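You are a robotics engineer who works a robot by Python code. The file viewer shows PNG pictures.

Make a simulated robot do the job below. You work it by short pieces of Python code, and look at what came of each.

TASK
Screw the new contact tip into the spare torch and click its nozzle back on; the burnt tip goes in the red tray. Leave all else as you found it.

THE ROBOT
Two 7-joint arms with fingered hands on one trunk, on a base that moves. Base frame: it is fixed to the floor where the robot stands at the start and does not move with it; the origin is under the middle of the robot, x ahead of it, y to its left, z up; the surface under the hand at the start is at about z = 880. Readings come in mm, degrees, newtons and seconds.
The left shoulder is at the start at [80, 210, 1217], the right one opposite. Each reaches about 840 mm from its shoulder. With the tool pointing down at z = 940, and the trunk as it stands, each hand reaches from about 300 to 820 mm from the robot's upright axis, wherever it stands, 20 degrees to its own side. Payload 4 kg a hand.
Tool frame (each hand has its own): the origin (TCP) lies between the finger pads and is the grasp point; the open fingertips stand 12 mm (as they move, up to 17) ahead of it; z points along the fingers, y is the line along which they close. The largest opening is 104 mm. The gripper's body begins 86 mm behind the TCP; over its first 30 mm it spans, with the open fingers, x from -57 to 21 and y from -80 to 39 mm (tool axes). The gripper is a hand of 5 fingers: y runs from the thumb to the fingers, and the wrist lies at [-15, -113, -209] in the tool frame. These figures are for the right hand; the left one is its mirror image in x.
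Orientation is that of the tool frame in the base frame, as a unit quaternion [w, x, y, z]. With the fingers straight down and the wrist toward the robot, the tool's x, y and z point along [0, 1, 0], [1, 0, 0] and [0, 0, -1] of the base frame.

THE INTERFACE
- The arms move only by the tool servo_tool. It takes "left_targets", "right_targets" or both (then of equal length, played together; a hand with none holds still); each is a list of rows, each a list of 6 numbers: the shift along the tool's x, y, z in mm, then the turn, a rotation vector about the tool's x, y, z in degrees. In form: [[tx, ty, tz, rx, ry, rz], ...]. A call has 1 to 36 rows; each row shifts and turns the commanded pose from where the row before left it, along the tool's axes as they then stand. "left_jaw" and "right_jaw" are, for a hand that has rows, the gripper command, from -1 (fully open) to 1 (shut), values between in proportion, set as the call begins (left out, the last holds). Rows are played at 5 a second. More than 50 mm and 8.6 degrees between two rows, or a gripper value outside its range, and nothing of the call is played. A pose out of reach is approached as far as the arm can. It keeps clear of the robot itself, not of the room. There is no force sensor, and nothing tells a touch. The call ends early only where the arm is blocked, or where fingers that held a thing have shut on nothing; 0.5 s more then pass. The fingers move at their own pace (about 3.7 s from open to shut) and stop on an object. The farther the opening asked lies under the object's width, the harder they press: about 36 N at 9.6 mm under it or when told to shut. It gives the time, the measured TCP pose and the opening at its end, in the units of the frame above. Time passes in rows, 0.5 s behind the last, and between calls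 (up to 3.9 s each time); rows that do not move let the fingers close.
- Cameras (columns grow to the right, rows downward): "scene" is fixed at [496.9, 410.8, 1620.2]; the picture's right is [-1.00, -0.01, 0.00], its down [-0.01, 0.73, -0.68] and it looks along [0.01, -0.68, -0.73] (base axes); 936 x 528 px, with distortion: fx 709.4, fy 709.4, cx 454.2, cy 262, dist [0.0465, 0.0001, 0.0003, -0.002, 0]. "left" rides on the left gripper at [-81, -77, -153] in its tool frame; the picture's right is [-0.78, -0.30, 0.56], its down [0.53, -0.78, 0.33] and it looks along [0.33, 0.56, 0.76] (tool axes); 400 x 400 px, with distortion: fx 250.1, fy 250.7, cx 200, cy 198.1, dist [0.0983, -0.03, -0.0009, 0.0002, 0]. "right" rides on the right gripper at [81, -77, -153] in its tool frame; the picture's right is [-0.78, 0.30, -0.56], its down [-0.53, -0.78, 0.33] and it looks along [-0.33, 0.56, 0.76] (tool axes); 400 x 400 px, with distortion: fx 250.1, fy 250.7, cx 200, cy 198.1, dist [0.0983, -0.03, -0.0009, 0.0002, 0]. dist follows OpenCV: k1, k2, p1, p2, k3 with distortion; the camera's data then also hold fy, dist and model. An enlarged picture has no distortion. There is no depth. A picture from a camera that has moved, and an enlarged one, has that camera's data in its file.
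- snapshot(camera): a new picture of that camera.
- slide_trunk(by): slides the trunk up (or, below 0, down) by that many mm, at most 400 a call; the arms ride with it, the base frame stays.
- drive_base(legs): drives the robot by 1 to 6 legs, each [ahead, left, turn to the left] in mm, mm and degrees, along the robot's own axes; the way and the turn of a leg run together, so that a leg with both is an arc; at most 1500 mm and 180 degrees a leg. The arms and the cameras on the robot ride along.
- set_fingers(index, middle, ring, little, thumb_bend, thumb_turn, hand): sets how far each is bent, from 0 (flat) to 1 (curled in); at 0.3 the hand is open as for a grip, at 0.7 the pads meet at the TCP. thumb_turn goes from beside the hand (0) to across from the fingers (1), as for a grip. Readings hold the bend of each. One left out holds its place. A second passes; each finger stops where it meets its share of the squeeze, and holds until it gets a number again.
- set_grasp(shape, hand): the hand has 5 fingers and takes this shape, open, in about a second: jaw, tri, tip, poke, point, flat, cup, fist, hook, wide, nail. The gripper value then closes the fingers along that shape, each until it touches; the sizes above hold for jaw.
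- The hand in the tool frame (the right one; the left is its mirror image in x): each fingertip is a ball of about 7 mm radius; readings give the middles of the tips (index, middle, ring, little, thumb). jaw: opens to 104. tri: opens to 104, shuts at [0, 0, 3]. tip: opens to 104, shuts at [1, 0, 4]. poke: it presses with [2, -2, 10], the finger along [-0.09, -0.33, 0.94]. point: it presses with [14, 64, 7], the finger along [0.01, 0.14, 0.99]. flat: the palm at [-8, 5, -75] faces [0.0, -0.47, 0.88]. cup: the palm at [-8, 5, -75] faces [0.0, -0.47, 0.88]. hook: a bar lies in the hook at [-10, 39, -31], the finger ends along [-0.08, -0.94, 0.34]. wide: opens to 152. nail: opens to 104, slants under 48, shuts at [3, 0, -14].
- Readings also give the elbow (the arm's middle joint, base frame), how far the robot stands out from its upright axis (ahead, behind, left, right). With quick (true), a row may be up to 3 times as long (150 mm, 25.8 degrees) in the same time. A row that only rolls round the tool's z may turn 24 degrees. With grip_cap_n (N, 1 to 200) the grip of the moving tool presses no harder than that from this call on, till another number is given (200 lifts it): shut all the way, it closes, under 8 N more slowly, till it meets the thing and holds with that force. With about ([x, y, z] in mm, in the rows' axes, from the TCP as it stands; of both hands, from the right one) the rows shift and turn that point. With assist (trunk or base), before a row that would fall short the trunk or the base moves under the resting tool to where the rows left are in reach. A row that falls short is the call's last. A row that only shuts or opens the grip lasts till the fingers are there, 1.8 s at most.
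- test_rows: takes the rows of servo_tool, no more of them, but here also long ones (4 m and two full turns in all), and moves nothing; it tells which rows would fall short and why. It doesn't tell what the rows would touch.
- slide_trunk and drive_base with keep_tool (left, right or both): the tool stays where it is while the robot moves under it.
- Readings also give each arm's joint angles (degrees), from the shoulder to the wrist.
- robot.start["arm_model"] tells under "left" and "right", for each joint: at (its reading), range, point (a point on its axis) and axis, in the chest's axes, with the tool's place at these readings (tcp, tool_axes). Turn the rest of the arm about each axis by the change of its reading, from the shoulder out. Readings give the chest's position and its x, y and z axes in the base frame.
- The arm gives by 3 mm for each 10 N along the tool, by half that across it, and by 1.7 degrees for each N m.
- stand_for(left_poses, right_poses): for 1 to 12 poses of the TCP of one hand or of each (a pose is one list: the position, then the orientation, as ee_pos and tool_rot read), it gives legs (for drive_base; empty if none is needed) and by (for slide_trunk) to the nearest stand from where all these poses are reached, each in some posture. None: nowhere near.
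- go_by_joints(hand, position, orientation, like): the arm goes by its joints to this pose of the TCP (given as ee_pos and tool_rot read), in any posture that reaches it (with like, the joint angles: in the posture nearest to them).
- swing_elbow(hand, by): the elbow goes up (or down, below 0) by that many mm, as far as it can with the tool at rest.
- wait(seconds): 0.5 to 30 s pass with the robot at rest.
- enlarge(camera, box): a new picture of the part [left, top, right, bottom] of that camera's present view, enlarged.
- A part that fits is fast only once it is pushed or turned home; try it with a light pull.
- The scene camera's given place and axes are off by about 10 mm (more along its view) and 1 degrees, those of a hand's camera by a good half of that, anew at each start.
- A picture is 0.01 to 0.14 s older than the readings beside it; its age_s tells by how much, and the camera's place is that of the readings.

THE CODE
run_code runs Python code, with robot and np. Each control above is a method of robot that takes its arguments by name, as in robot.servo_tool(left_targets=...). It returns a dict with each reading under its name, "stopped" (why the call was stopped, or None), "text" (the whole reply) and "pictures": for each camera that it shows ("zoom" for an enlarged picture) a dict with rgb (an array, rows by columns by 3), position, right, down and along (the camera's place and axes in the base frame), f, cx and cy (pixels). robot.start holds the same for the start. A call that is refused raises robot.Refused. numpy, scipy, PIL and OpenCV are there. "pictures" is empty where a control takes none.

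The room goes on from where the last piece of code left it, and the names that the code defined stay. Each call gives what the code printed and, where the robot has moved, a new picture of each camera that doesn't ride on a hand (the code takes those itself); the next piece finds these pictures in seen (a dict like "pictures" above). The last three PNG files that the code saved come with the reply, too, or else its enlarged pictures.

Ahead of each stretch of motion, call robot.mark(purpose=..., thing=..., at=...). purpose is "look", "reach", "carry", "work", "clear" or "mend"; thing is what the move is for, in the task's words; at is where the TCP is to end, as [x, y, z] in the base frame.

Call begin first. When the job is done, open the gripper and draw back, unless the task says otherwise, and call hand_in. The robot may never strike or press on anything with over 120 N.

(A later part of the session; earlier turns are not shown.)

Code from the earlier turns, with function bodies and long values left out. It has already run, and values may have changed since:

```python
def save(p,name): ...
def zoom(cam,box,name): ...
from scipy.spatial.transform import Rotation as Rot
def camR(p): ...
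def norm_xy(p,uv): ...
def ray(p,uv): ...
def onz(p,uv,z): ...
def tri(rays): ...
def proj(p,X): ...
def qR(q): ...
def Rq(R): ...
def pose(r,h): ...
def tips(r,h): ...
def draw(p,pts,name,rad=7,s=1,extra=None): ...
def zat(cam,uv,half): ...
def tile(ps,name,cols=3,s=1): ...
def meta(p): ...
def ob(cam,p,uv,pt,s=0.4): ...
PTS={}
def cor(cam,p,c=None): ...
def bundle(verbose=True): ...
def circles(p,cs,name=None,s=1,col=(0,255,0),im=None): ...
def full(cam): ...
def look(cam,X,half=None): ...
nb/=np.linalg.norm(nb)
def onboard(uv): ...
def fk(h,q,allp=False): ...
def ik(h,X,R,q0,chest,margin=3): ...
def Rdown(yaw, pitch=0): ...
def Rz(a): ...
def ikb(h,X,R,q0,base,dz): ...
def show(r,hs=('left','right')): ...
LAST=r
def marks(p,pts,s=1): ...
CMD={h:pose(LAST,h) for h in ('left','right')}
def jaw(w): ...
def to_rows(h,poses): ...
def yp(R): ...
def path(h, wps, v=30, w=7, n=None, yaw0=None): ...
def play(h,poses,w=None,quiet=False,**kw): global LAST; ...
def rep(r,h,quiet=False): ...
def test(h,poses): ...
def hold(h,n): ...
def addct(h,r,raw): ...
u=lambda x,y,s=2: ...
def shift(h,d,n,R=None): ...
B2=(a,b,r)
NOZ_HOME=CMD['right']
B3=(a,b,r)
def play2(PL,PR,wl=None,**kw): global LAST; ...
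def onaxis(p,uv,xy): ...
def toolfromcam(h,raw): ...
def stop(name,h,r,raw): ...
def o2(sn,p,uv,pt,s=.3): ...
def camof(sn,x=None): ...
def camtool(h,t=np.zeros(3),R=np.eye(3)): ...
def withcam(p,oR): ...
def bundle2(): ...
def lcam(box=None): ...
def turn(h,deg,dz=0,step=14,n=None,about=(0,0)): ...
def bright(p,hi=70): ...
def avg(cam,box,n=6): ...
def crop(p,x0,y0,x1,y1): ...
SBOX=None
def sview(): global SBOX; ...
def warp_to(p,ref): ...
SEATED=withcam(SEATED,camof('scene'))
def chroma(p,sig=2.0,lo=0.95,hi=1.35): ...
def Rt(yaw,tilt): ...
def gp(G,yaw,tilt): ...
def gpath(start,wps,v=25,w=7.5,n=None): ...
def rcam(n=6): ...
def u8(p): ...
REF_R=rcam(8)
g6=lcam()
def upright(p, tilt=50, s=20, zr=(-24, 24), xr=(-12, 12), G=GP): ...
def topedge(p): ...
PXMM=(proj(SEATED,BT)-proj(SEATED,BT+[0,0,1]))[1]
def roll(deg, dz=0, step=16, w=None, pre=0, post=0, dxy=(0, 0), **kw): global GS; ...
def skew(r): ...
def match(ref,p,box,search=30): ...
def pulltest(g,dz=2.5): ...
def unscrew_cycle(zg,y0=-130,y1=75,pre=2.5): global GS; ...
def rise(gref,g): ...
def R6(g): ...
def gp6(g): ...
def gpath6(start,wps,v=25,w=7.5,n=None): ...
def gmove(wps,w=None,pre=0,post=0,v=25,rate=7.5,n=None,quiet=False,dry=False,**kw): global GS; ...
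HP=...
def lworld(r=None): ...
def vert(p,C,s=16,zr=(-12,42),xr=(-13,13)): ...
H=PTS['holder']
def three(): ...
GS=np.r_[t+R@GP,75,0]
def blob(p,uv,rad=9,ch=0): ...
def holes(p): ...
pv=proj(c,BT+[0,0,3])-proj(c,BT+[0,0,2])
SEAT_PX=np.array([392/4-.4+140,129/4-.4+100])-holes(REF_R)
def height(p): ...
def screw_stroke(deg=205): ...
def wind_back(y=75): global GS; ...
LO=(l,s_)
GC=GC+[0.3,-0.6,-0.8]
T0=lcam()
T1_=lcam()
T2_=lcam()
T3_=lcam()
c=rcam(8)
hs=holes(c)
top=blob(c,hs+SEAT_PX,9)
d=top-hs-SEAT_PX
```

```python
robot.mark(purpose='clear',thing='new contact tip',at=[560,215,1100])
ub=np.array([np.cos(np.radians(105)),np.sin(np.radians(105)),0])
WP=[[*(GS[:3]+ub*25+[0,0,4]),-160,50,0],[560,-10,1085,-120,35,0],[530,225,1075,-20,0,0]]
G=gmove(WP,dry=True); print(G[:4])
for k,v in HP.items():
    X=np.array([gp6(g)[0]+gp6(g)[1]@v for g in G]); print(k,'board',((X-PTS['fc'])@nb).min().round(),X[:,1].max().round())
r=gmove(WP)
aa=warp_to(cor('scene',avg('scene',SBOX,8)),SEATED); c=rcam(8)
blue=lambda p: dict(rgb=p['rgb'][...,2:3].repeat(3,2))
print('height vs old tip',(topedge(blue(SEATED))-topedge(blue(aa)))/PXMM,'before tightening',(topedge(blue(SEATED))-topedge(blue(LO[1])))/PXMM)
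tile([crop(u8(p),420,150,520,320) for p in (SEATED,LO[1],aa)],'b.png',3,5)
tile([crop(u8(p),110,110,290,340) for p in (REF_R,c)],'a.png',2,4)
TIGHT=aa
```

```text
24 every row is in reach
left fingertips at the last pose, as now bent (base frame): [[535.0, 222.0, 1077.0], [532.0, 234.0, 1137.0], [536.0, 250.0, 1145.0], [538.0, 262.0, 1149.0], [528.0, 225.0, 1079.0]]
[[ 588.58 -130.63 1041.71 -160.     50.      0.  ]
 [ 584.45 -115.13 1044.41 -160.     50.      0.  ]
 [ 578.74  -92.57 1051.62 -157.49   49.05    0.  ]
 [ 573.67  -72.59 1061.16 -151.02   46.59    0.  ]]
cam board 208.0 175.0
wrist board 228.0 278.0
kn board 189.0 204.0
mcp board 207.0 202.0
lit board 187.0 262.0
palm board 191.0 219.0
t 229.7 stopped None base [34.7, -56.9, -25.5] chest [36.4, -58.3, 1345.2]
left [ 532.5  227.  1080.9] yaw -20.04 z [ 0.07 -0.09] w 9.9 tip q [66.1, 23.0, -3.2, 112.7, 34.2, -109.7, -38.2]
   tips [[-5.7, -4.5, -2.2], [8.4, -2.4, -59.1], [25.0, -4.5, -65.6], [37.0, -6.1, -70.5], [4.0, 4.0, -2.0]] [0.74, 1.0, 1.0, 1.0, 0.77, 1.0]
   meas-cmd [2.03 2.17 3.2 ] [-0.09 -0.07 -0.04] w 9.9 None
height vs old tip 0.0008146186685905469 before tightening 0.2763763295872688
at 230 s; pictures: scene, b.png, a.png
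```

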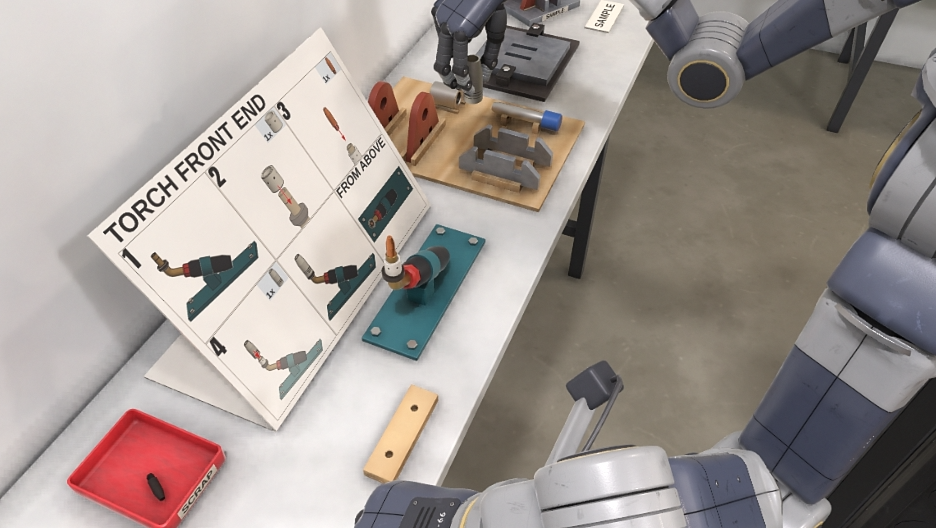

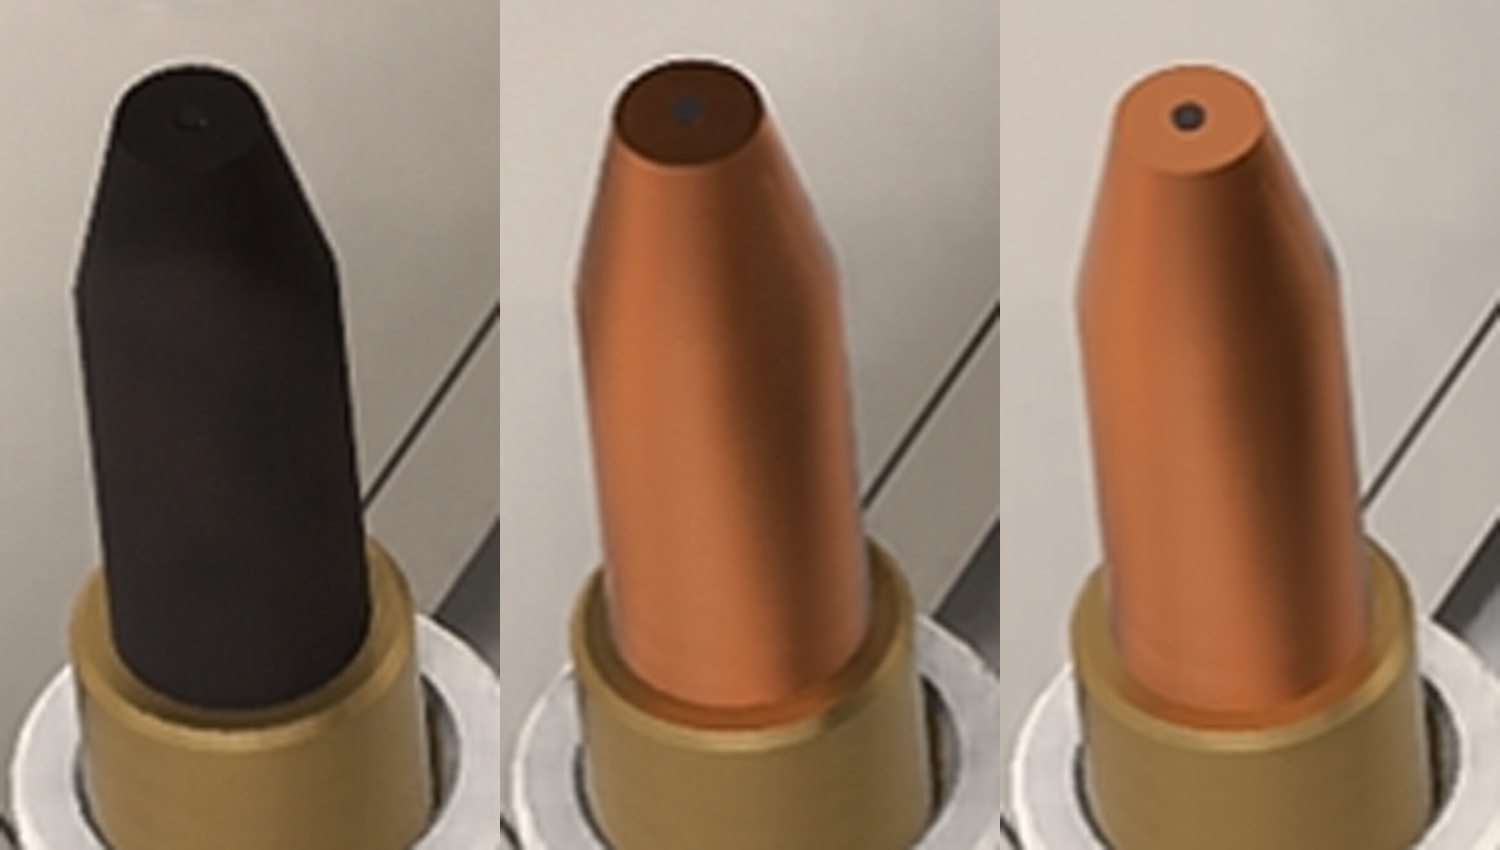

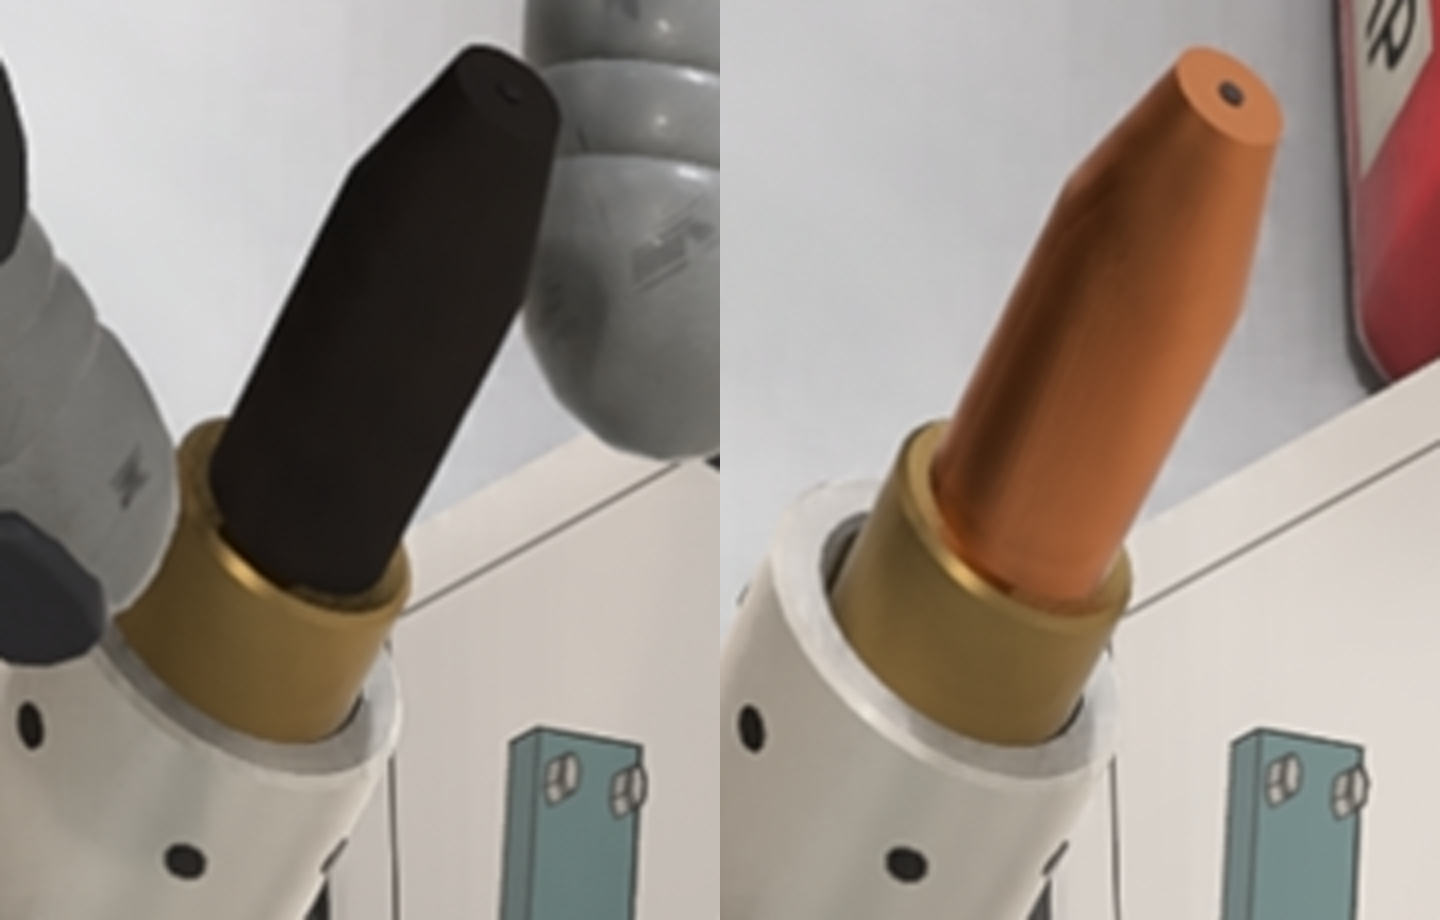

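```python
ref=withcam(B3[1],camtool('right'))
uv=proj(withcam(p0_right,camtool('right')),[0,0,3]); NBOX=[int(uv[0]-62),int(uv[1]-62),int(uv[0]+62),int(uv[1]+62)]
def ncam():
    raw=robot.enlarge(camera='right',box=NBOX)['pictures']['zoom']; q=withcam(raw,camtool('right')); return warp_to(q,ref)
n=ncam(); tile([warp_to(B2[1],ref),ref,n],'b.png',3,1.3); show(LAST,('right',)); print(CMD['right'][0],NOZ_HOME[0])
a=look('scene',[497,-391,1100]); save(a,'a.png')
```

```text
t 229.7 stopped None base [34.7, -56.9, -25.5] chest [36.4, -58.3, 1345.2]
right [ 497.4 -387.7 1101.6] yaw 39.84 z [0. 0.] w 16.5 tri q [5.7, 47.7, -8.8, 76.4, 40.1, -101.1, -47.9]
   tips [[9.8, 13.1, 4.0], [-9.4, 14.0, 4.3], [-26.7, -3.6, -66.1], [-36.6, -5.4, -70.0], [0.1, -18.1, 3.4]] [0.64, 0.64, 1.0, 1.0, 0.63, 1.0]
[ 500. -390. 1100.] [ 589.9 -139.3 1031.5]
at 230 s; pictures: b.png, a.png
```

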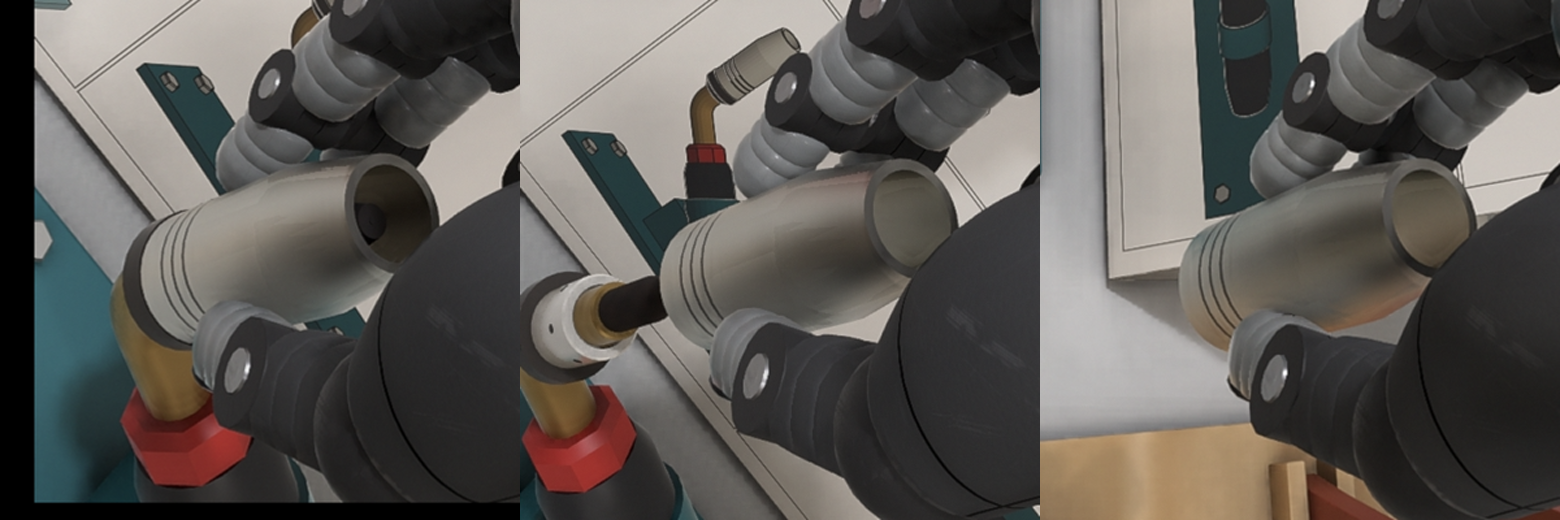

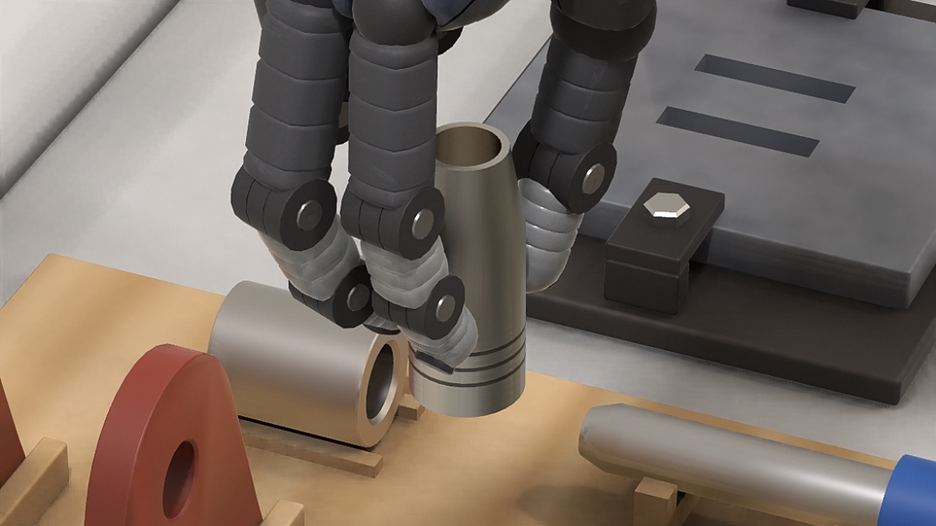

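```python
robot.mark(purpose='carry',thing='nozzle back onto the torch',at=[589,-139.8,1062])
PR=path('right',[[560,-225,1110,13],[590.2,-139.6,1102,0],[590.4,-139.3,1085,0]],v=28)
t,R=PR[-1]; PR+=[(t+[0,0,-z],R) for z in (8,15,21,25)]
print(np.array([p[0] for p in PR[-9:]]))
r=play2(hold('left',1),PR,wl=104)
def nlook():
    raw=robot.enlarge(camera='right',box=[NBOX[0]-15,NBOX[1]+5,NBOX[2]-15,NBOX[3]+5])['pictures']['zoom']
    t,R=pose(LAST,'right'); R=Rot.from_matrix([R,CMD['right'][1]]).mean().as_matrix()
    rr=withcam(raw,camtool('right',t,R)); s_=look('scene',H+[0,0,10])
    V=[vert(p,H,s=8,zr=(-50,72),xr=(-22,22)) for p in (rr,s_)]; print([v['side'][:2] for v in V]); return rr,s_,V
rr,s_,V=nlook(); tile(V,'b.png',2); tile([rr,crop(s_,270,60,670,460)],'a.png',2,1.9)
```

```text
[[ 570.37 -195.69 1109.47]
 [ 578.94 -171.29 1108.23]
 [ 587.48 -147.03 1105.37]
 [ 590.36 -139.36 1093.63]
 [ 590.4  -139.3  1085.  ]
 [ 590.4  -139.3  1077.  ]
 [ 590.4  -139.3  1070.  ]
 [ 590.4  -139.3  1064.  ]
 [ 590.4  -139.3  1060.  ]]
every row is in reach
left fingertips at the last pose, as now bent (base frame): [[520.0, 224.0, 1085.0], [531.0, 235.0, 1134.0], [534.0, 251.0, 1141.0], [537.0, 263.0, 1147.0], [540.0, 229.0, 1083.0]]
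right fingertips at the last pose, as now bent (base frame): [[603.0, -130.0, 1057.0], [604.0, -149.0, 1057.0], [585.0, -166.0, 1127.0], [584.0, -177.0, 1131.0], [571.0, -140.0, 1058.0]]
t 234.8 stopped None base [34.7, -56.9, -25.5] chest [37.1, -56.0, 1344.4]
left [ 532.8  226.7 1080.7] yaw -20.04 z [ 0.07 -0.09] w 97.3 tip q [65.9, 23.0, -3.3, 112.9, 34.1, -109.7, -38.0]
   tips [[0.0, 59.4, 1.7], [9.4, -3.5, -46.6], [25.1, -7.5, -54.8], [35.7, -8.5, -61.6], [-0.3, -58.9, 2.5]] [0.31, 0.93, 0.95, 0.96, 0.3, 0.97]
   meas-cmd [2.33 1.87 3.  ] [-0.09 -0.07 -0.04] w 97.3 None
t 234.8 stopped None base [34.7, -56.9, -25.5] chest [37.1, -56.0, 1344.4]
right [ 589.6 -138.5 1061.3] yaw -0.16 z [0.08 0.08] w 16.8 tri q [-30.2, 49.2, -19.3, 66.5, 1.3, -78.8, 22.6]
   tips [[9.1, 14.9, 4.5], [-9.4, 14.0, 4.3], [-26.7, -3.6, -66.1], [-36.6, -5.4, -70.0], [2.0, -17.9, 3.2]] [0.63, 0.64, 1.0, 1.0, 0.63, 1.0]
   meas-cmd [-0.8  0.8  1.3] [ 0.08 -0.08 -0.16] w 16.8 None
[array([-0.75, -0.67]), array([-0.99, -0.15])]
at 235 s; pictures: scene, b.png, a.png
```

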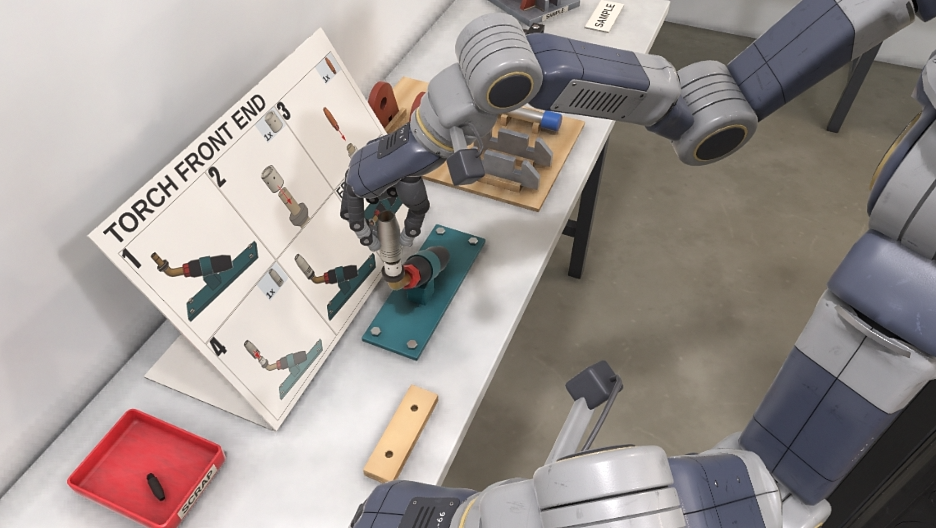

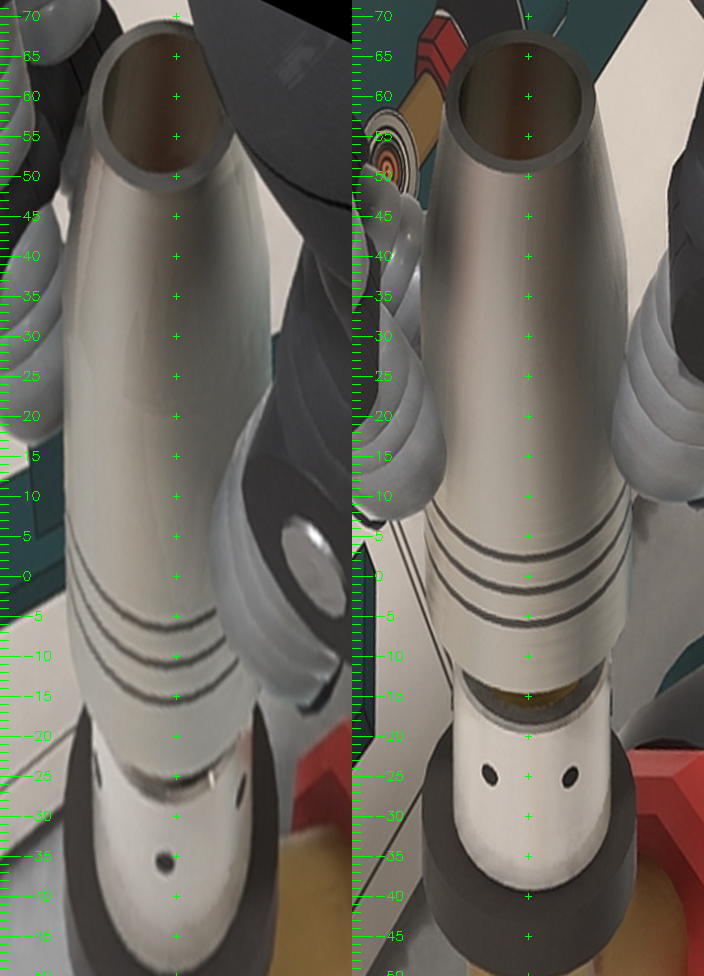

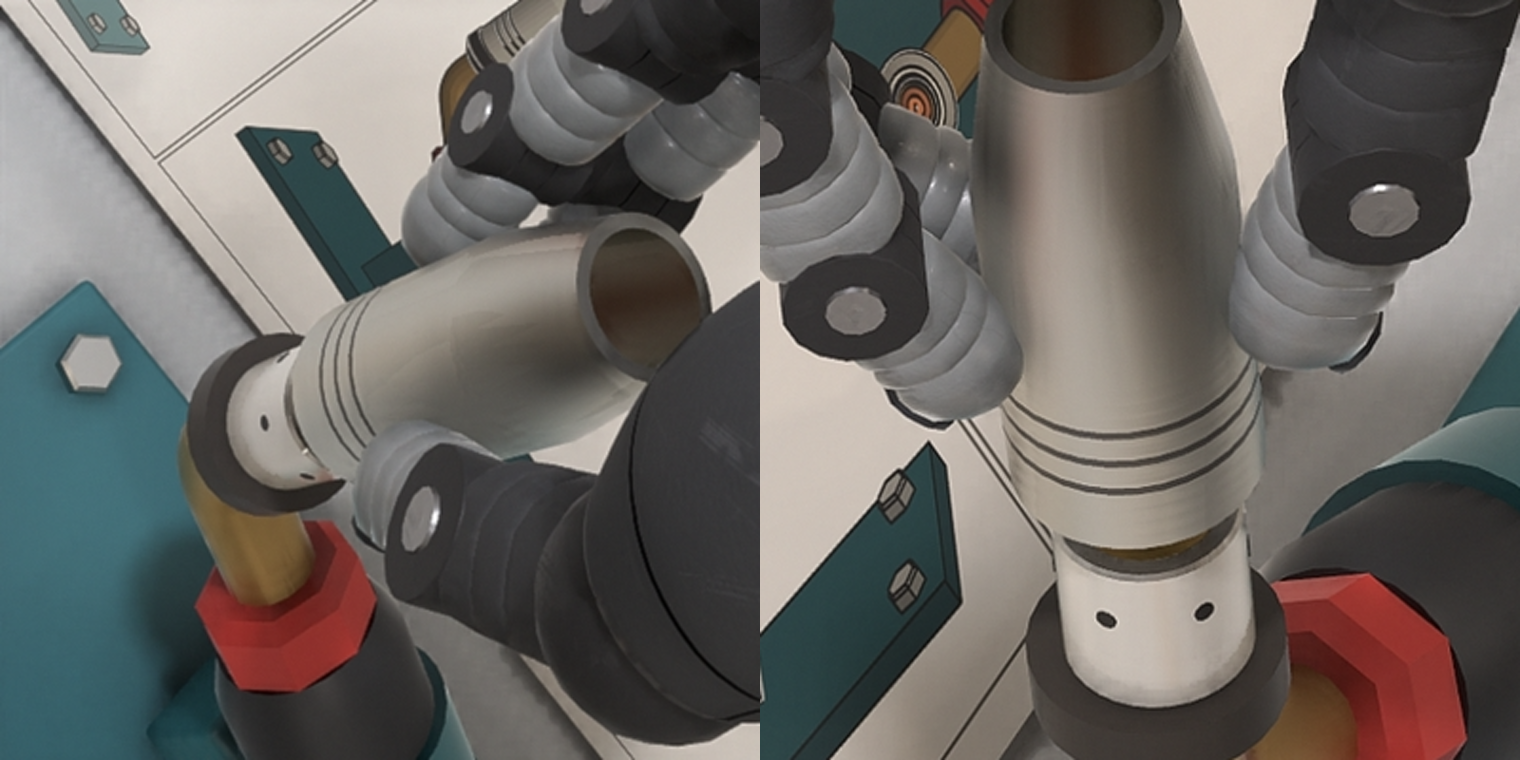

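```python
robot.mark(purpose='work',thing='nozzle: slide it on and click it home',at=[589,-139.8,1033])
t,R=CMD['right']; R2=Rot.from_rotvec(np.radians([-0.7,-1.0,0])).as_matrix()@R; t2=t+[-0.75,-0.1,0]
P=[(t2+[0,0,-z],R2) for z in (1,3,6,9,13,17,21,24,26.5)]
r=play('right',P)
rr,s_,V=nlook(); tile(V+[vert(withcam(B2[0],camof('scene')),H,s=8,zr=(-50,72),xr=(-22,22))],'b.png',3); tile([rr,crop(s_,270,100,670,500)],'a.png',2,1.9)
```

```text
t 237.6 stopped None base [34.7, -56.9, -25.5] chest [34.8, -55.7, 1346.1]
right [ 589.9 -140.2 1041.2] yaw 0.01 z [ 1.38 -0.73] w 17.9 tri q [-30.1, 46.6, -20.1, 66.2, -0.5, -75.1, 23.4]
   tips [[10.9, 13.4, 4.4], [-8.7, 16.0, 2.7], [-26.7, -3.6, -66.1], [-36.6, -5.4, -70.0], [1.2, -17.8, 3.5]] [0.64, 0.64, 1.0, 1.0, 0.62, 1.0]
   meas-cmd [ 0.25 -0.8   7.7 ] [-0.03 -0.38  0.  ] w 17.9 None
[array([-0.73, -0.68]), array([-0.99, -0.15])]
at 238 s; pictures: scene, b.png, a.png
```

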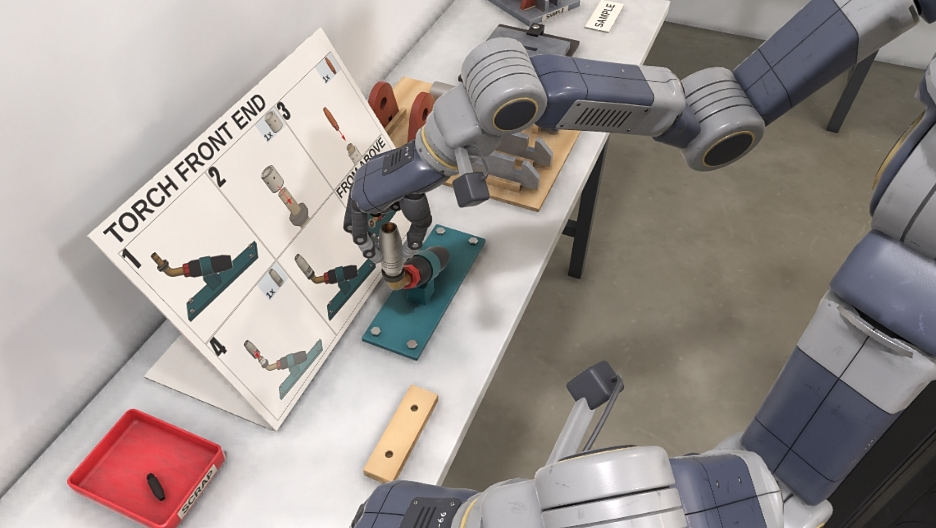

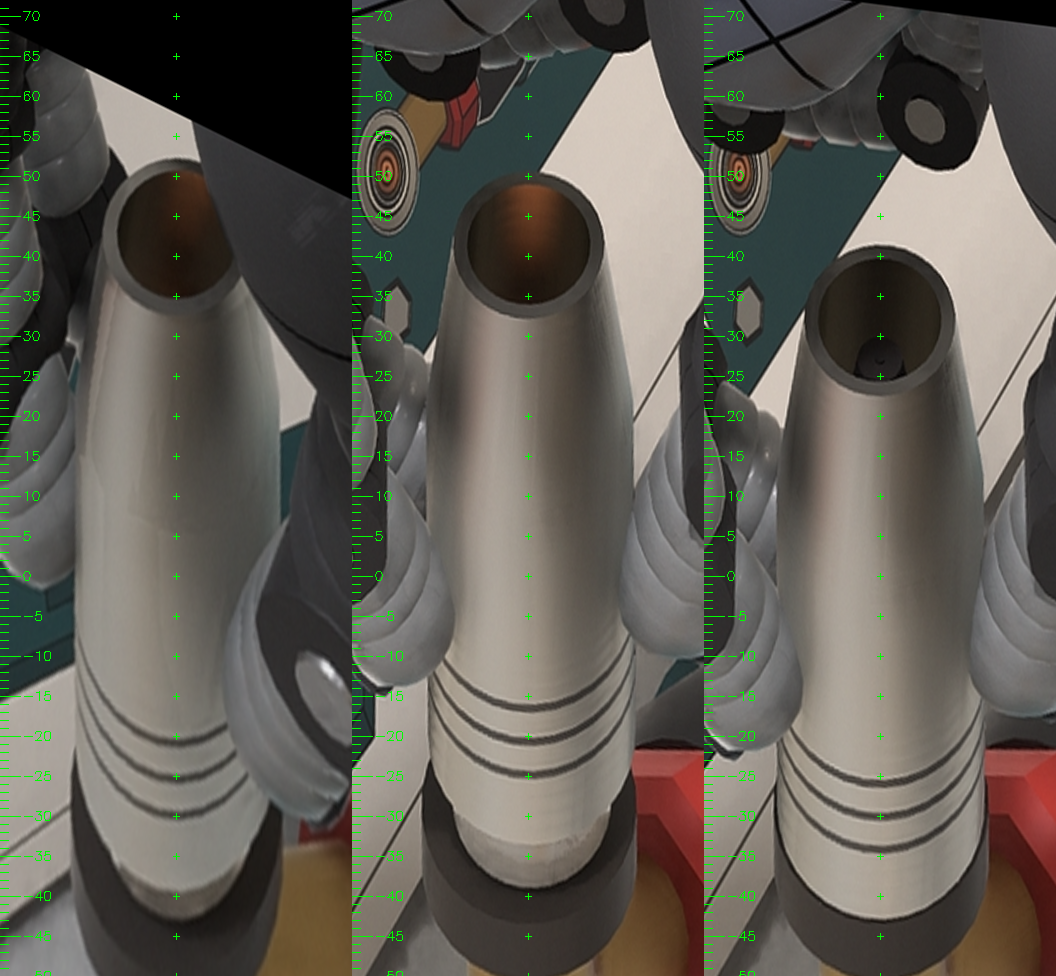

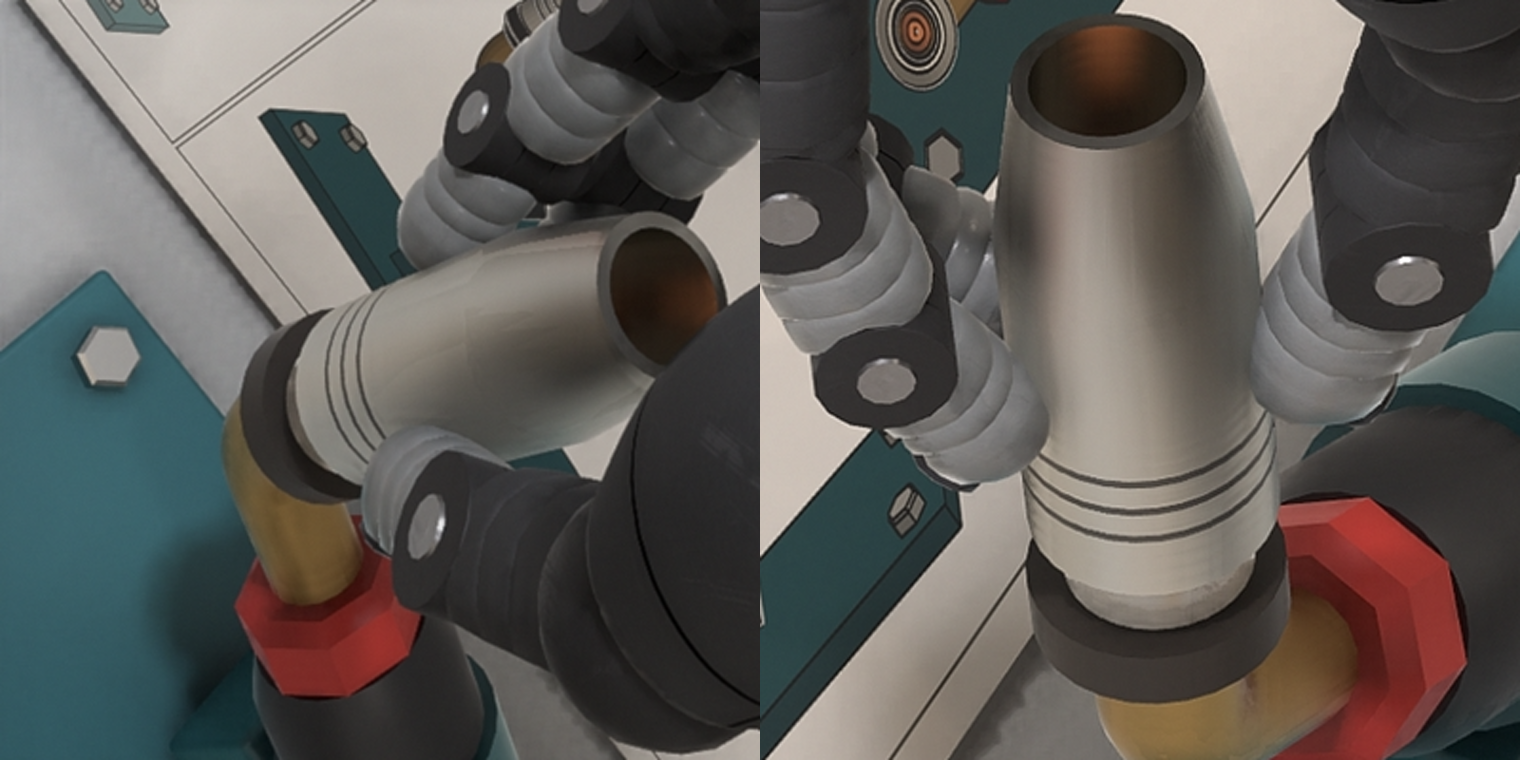

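```python
t,R=CMD['right']
P=[(t+[0,0,-z],R) for z in (0.2,1,3,5,7,9,10)]
r=play('right',P,grip_cap_n=24)
REFN=withcam(B2[0],camof('scene'))
rr,s_,V=nlook(); tile(V+[vert(REFN,H,s=8,zr=(-50,72),xr=(-22,22))],'b.png',3); tile([rr,crop(s_,270,100,670,500)],'a.png',2,1.9)
```

```text
t 241.8 stopped None base [34.7, -56.9, -25.5] chest [34.4, -55.4, 1346.1]
right [ 589.8 -139.4 1031.3] yaw 0.01 z [ 1.62 -0.65] w 15.9 tri q [-30.1, 45.8, -20.2, 65.6, -0.8, -73.5, 23.6]
   tips [[9.7, 14.7, 4.2], [-9.7, 14.2, 3.0], [-25.0, -3.6, -65.8], [-36.6, -5.4, -70.0], [1.1, -16.0, 2.0]] [0.63, 0.64, 1.0, 1.0, 0.62, 1.0]
   meas-cmd [0.15 0.   7.8 ] [ 0.05 -0.62  0.  ] w 15.9 None
[array([-0.73, -0.68]), array([-0.99, -0.15])]
at 242 s; pictures: scene, b.png, a.png
```

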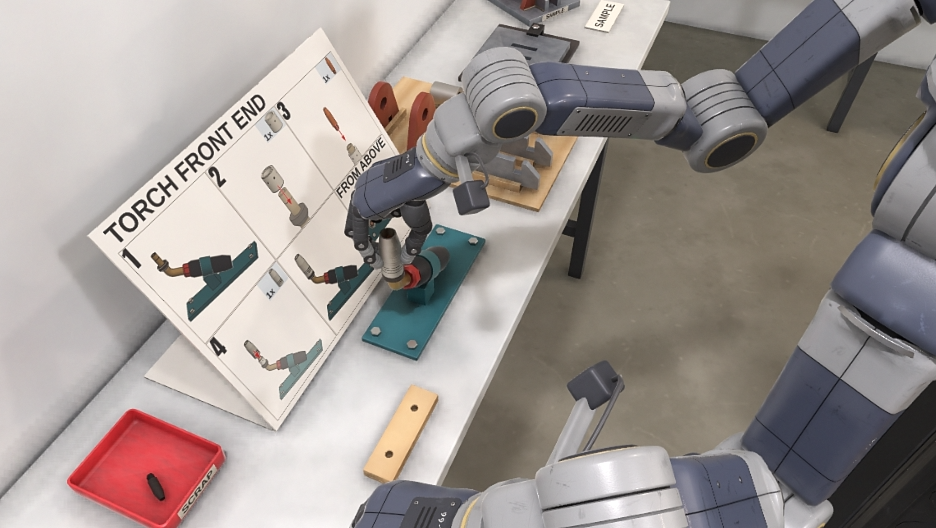

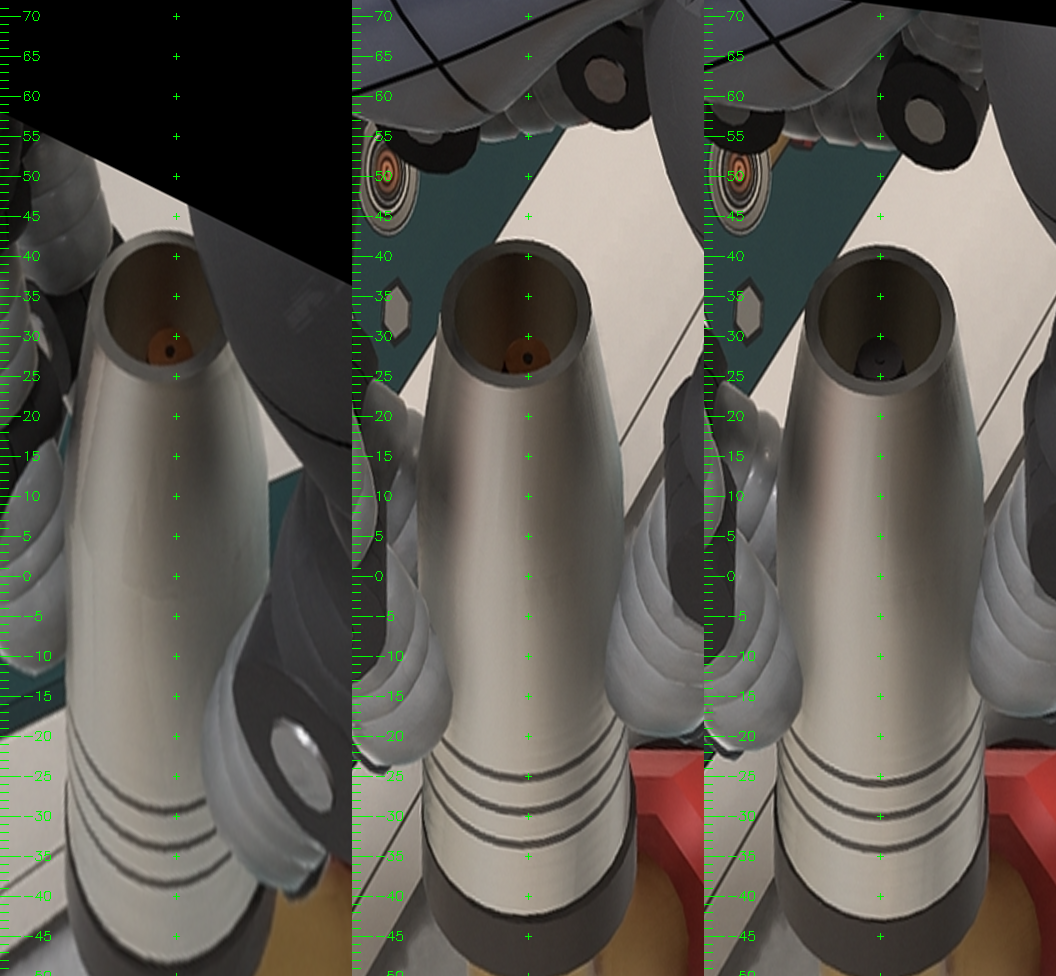

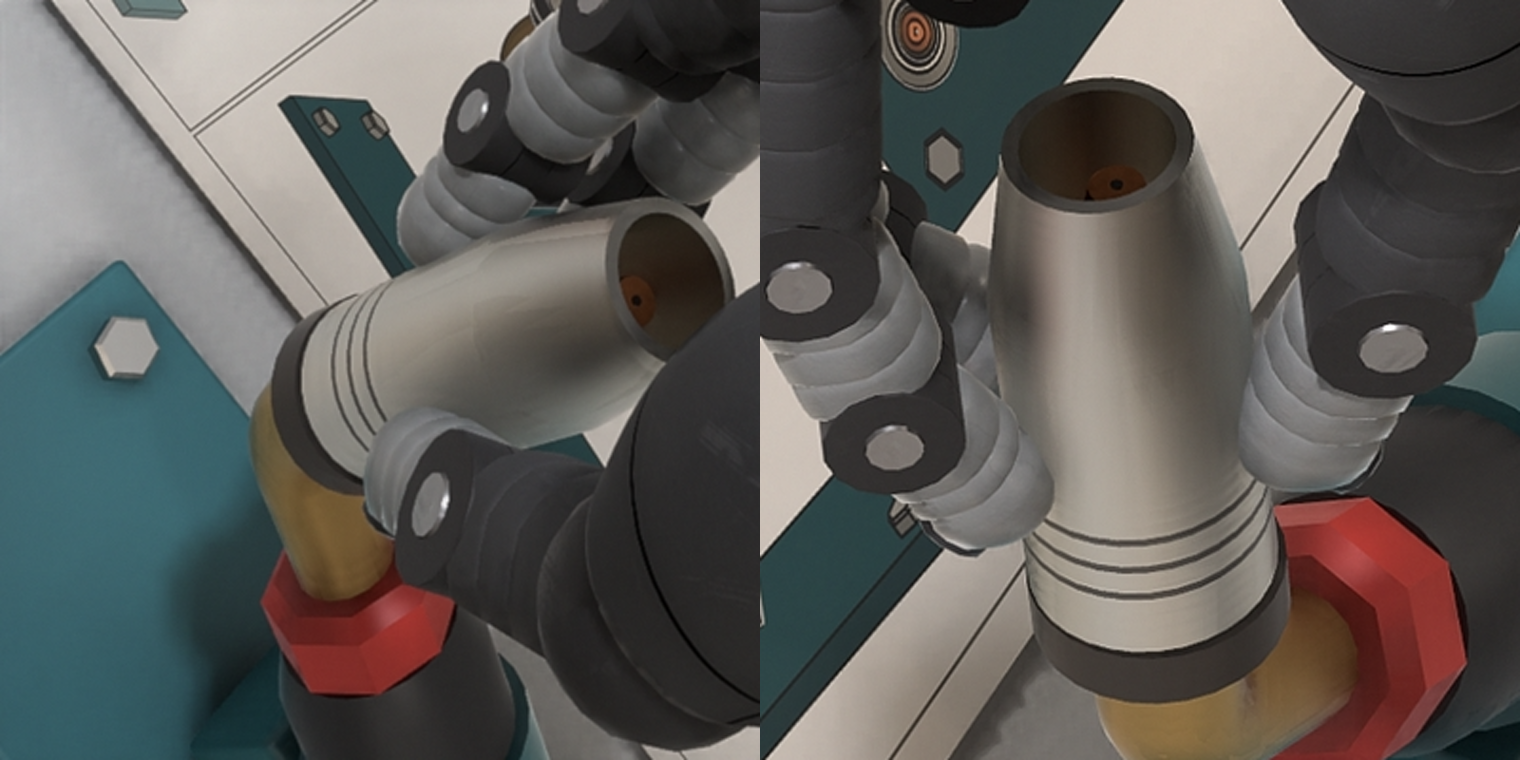

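```python
t,R=CMD['right']
P=[(t+[-1.0,0,-z],R) for z in (1.5,3,4.5)]
r=play('right',P)
rr,s_,V=nlook(); tile(V+[vert(REFN,H,s=8,zr=(-50,72),xr=(-22,22))],'b.png',3)
def nozoff(s_):
    q=warp_to(s_,REFN); return match(REFN,q,(410,115,505,150),15),match(REFN,q,(435,360,535,430),15)
print(nozoff(s_))
```

```text
t 245.1 stopped None base [34.7, -56.9, -25.5] chest [34.3, -55.4, 1345.7]
right [ 589.  -138.2 1031.4] yaw 0.01 z [ 2.03 -0.57] w 15.9 tri q [-30.1, 45.5, -20.3, 65.7, -1.0, -73.1, 23.8]
   tips [[9.5, 15.2, 4.1], [-9.7, 14.2, 3.0], [-25.0, -3.6, -65.8], [-36.6, -5.4, -70.0], [-0.3, -16.1, 2.0]] [0.64, 0.64, 1.0, 1.0, 0.62, 1.0]
   meas-cmd [ 0.35  1.2  12.4 ] [ 0.13 -1.03  0.01] w 15.9 None
[array([-0.73, -0.68]), array([-0.99, -0.15])]
((array([-2.88, -0.18]), 0.96), (array([-2.6 , -0.66]), 0.97))
at 246 s; pictures: scene, b.png
```

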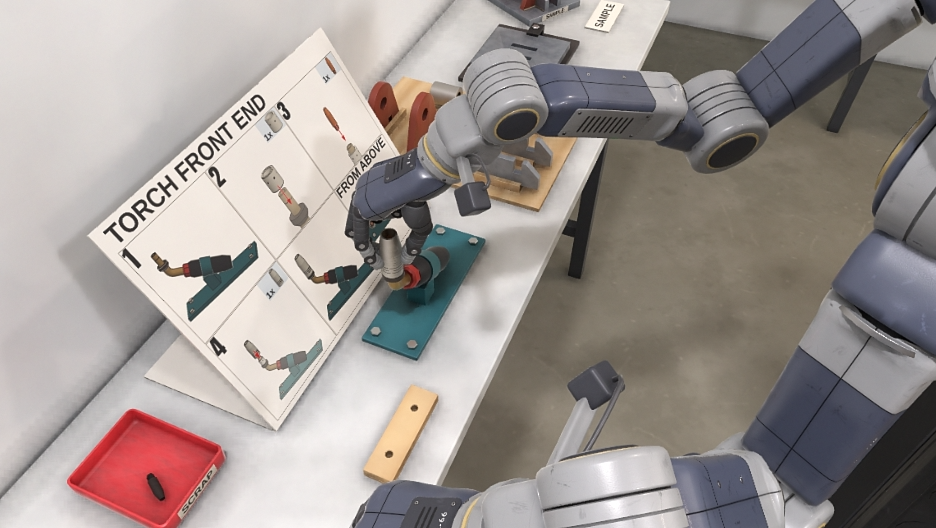

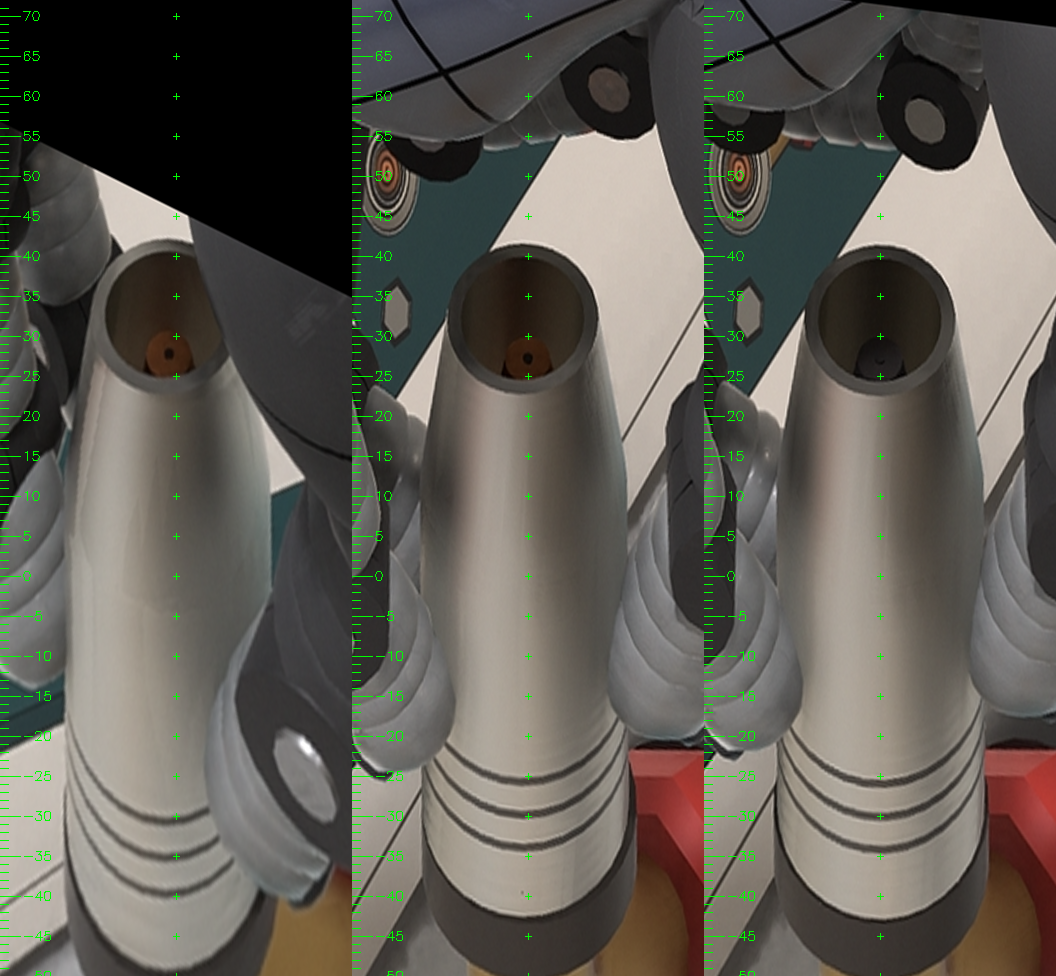

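```python
t,R=CMD['right']; print(t)
P=[(t+[0,0,z],R) for z in (3,7,10,12,13)]
r=play('right',P)
rr,s_,V=nlook(); tile(V+[vert(REFN,H,s=8,zr=(-50,72),xr=(-22,22))],'b.png',3)
print(nozoff(s_))
```

```text
[ 588.65 -139.4  1019.  ]
t 248.8 stopped None base [34.8, -56.9, -25.5] chest [37.8, -56.2, 1345.4]
right [ 588.4 -139.5 1032.8] yaw -0.15 z [ 1.21 -0.73] w 14.8 tri q [-30.1, 45.8, -20.2, 66.1, -0.8, -74.5, 23.7]
   tips [[9.4, 14.0, 3.5], [-9.9, 15.2, 4.2], [-25.0, -3.6, -65.8], [-36.6, -5.4, -70.0], [0.2, -15.9, 2.8]] [0.63, 0.64, 1.0, 1.0, 0.62, 1.0]
   meas-cmd [-0.25 -0.1   0.8 ] [-0.03 -0.22 -0.16] w 14.8 None
[array([-0.73, -0.68]), array([-0.99, -0.15])]
((array([-2.13, -0.23]), 0.96), (array([-2.5 , -0.67]), 0.97))
at 249 s; pictures: scene, b.png
```

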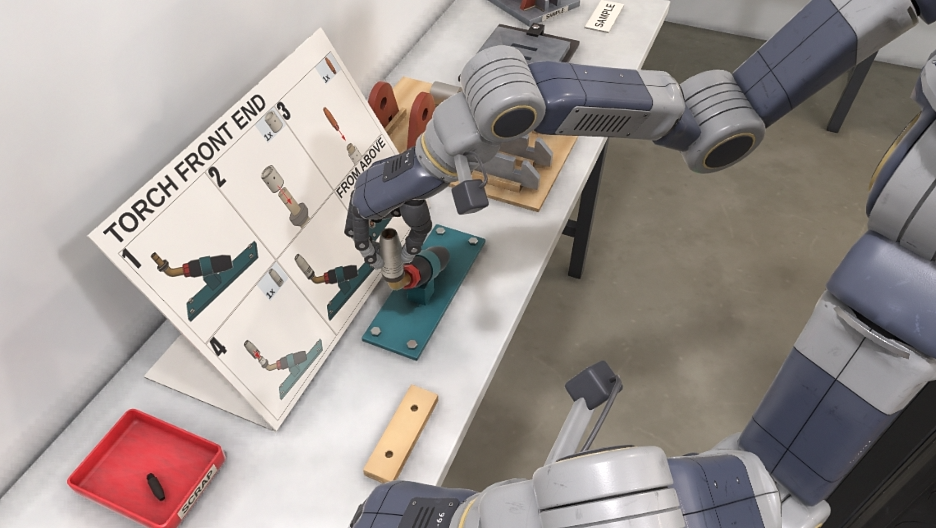

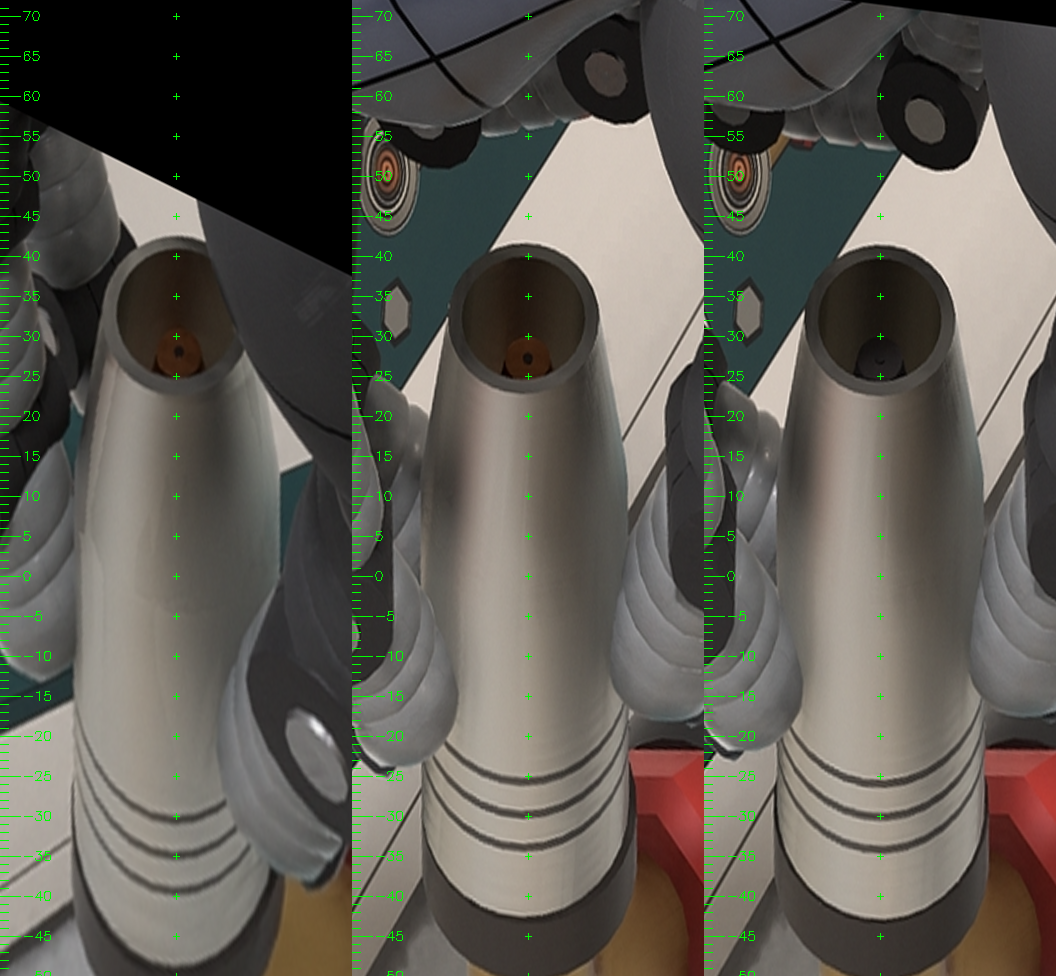

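```python
t,R=CMD['right']
r=play('right',[(t+[0,0,z],R) for z in (1.3,2.5)])
rr,s_,V=nlook(); tile(V+[vert(REFN,H,s=8,zr=(-50,72),xr=(-22,22))],'b.png',3)
print(nozoff(s_))
```

```text
t 252.2 stopped None base [34.7, -56.9, -25.5] chest [37.9, -55.1, 1346.1]
right [ 588.2 -137.2 1034.2] yaw -0.16 z [ 1.05 -0.73] w 15.8 tri q [-30.2, 45.8, -20.2, 66.3, -0.8, -74.8, 23.7]
   tips [[8.5, 15.7, 3.9], [-6.8, 15.9, 4.4], [-25.0, -3.6, -65.8], [-36.6, -5.4, -70.0], [-0.2, -17.5, 3.3]] [0.63, 0.63, 1.0, 1.0, 0.62, 1.0]
   meas-cmd [-0.45  2.2  -0.3 ] [-0.03 -0.05 -0.16] w 15.8 None
[array([-0.74, -0.67]), array([-0.99, -0.15])]
((array([ 1.12, -3.11]), 0.98), (array([-0.63, -1.24]), 0.96))
at 253 s; pictures: scene, b.png
```

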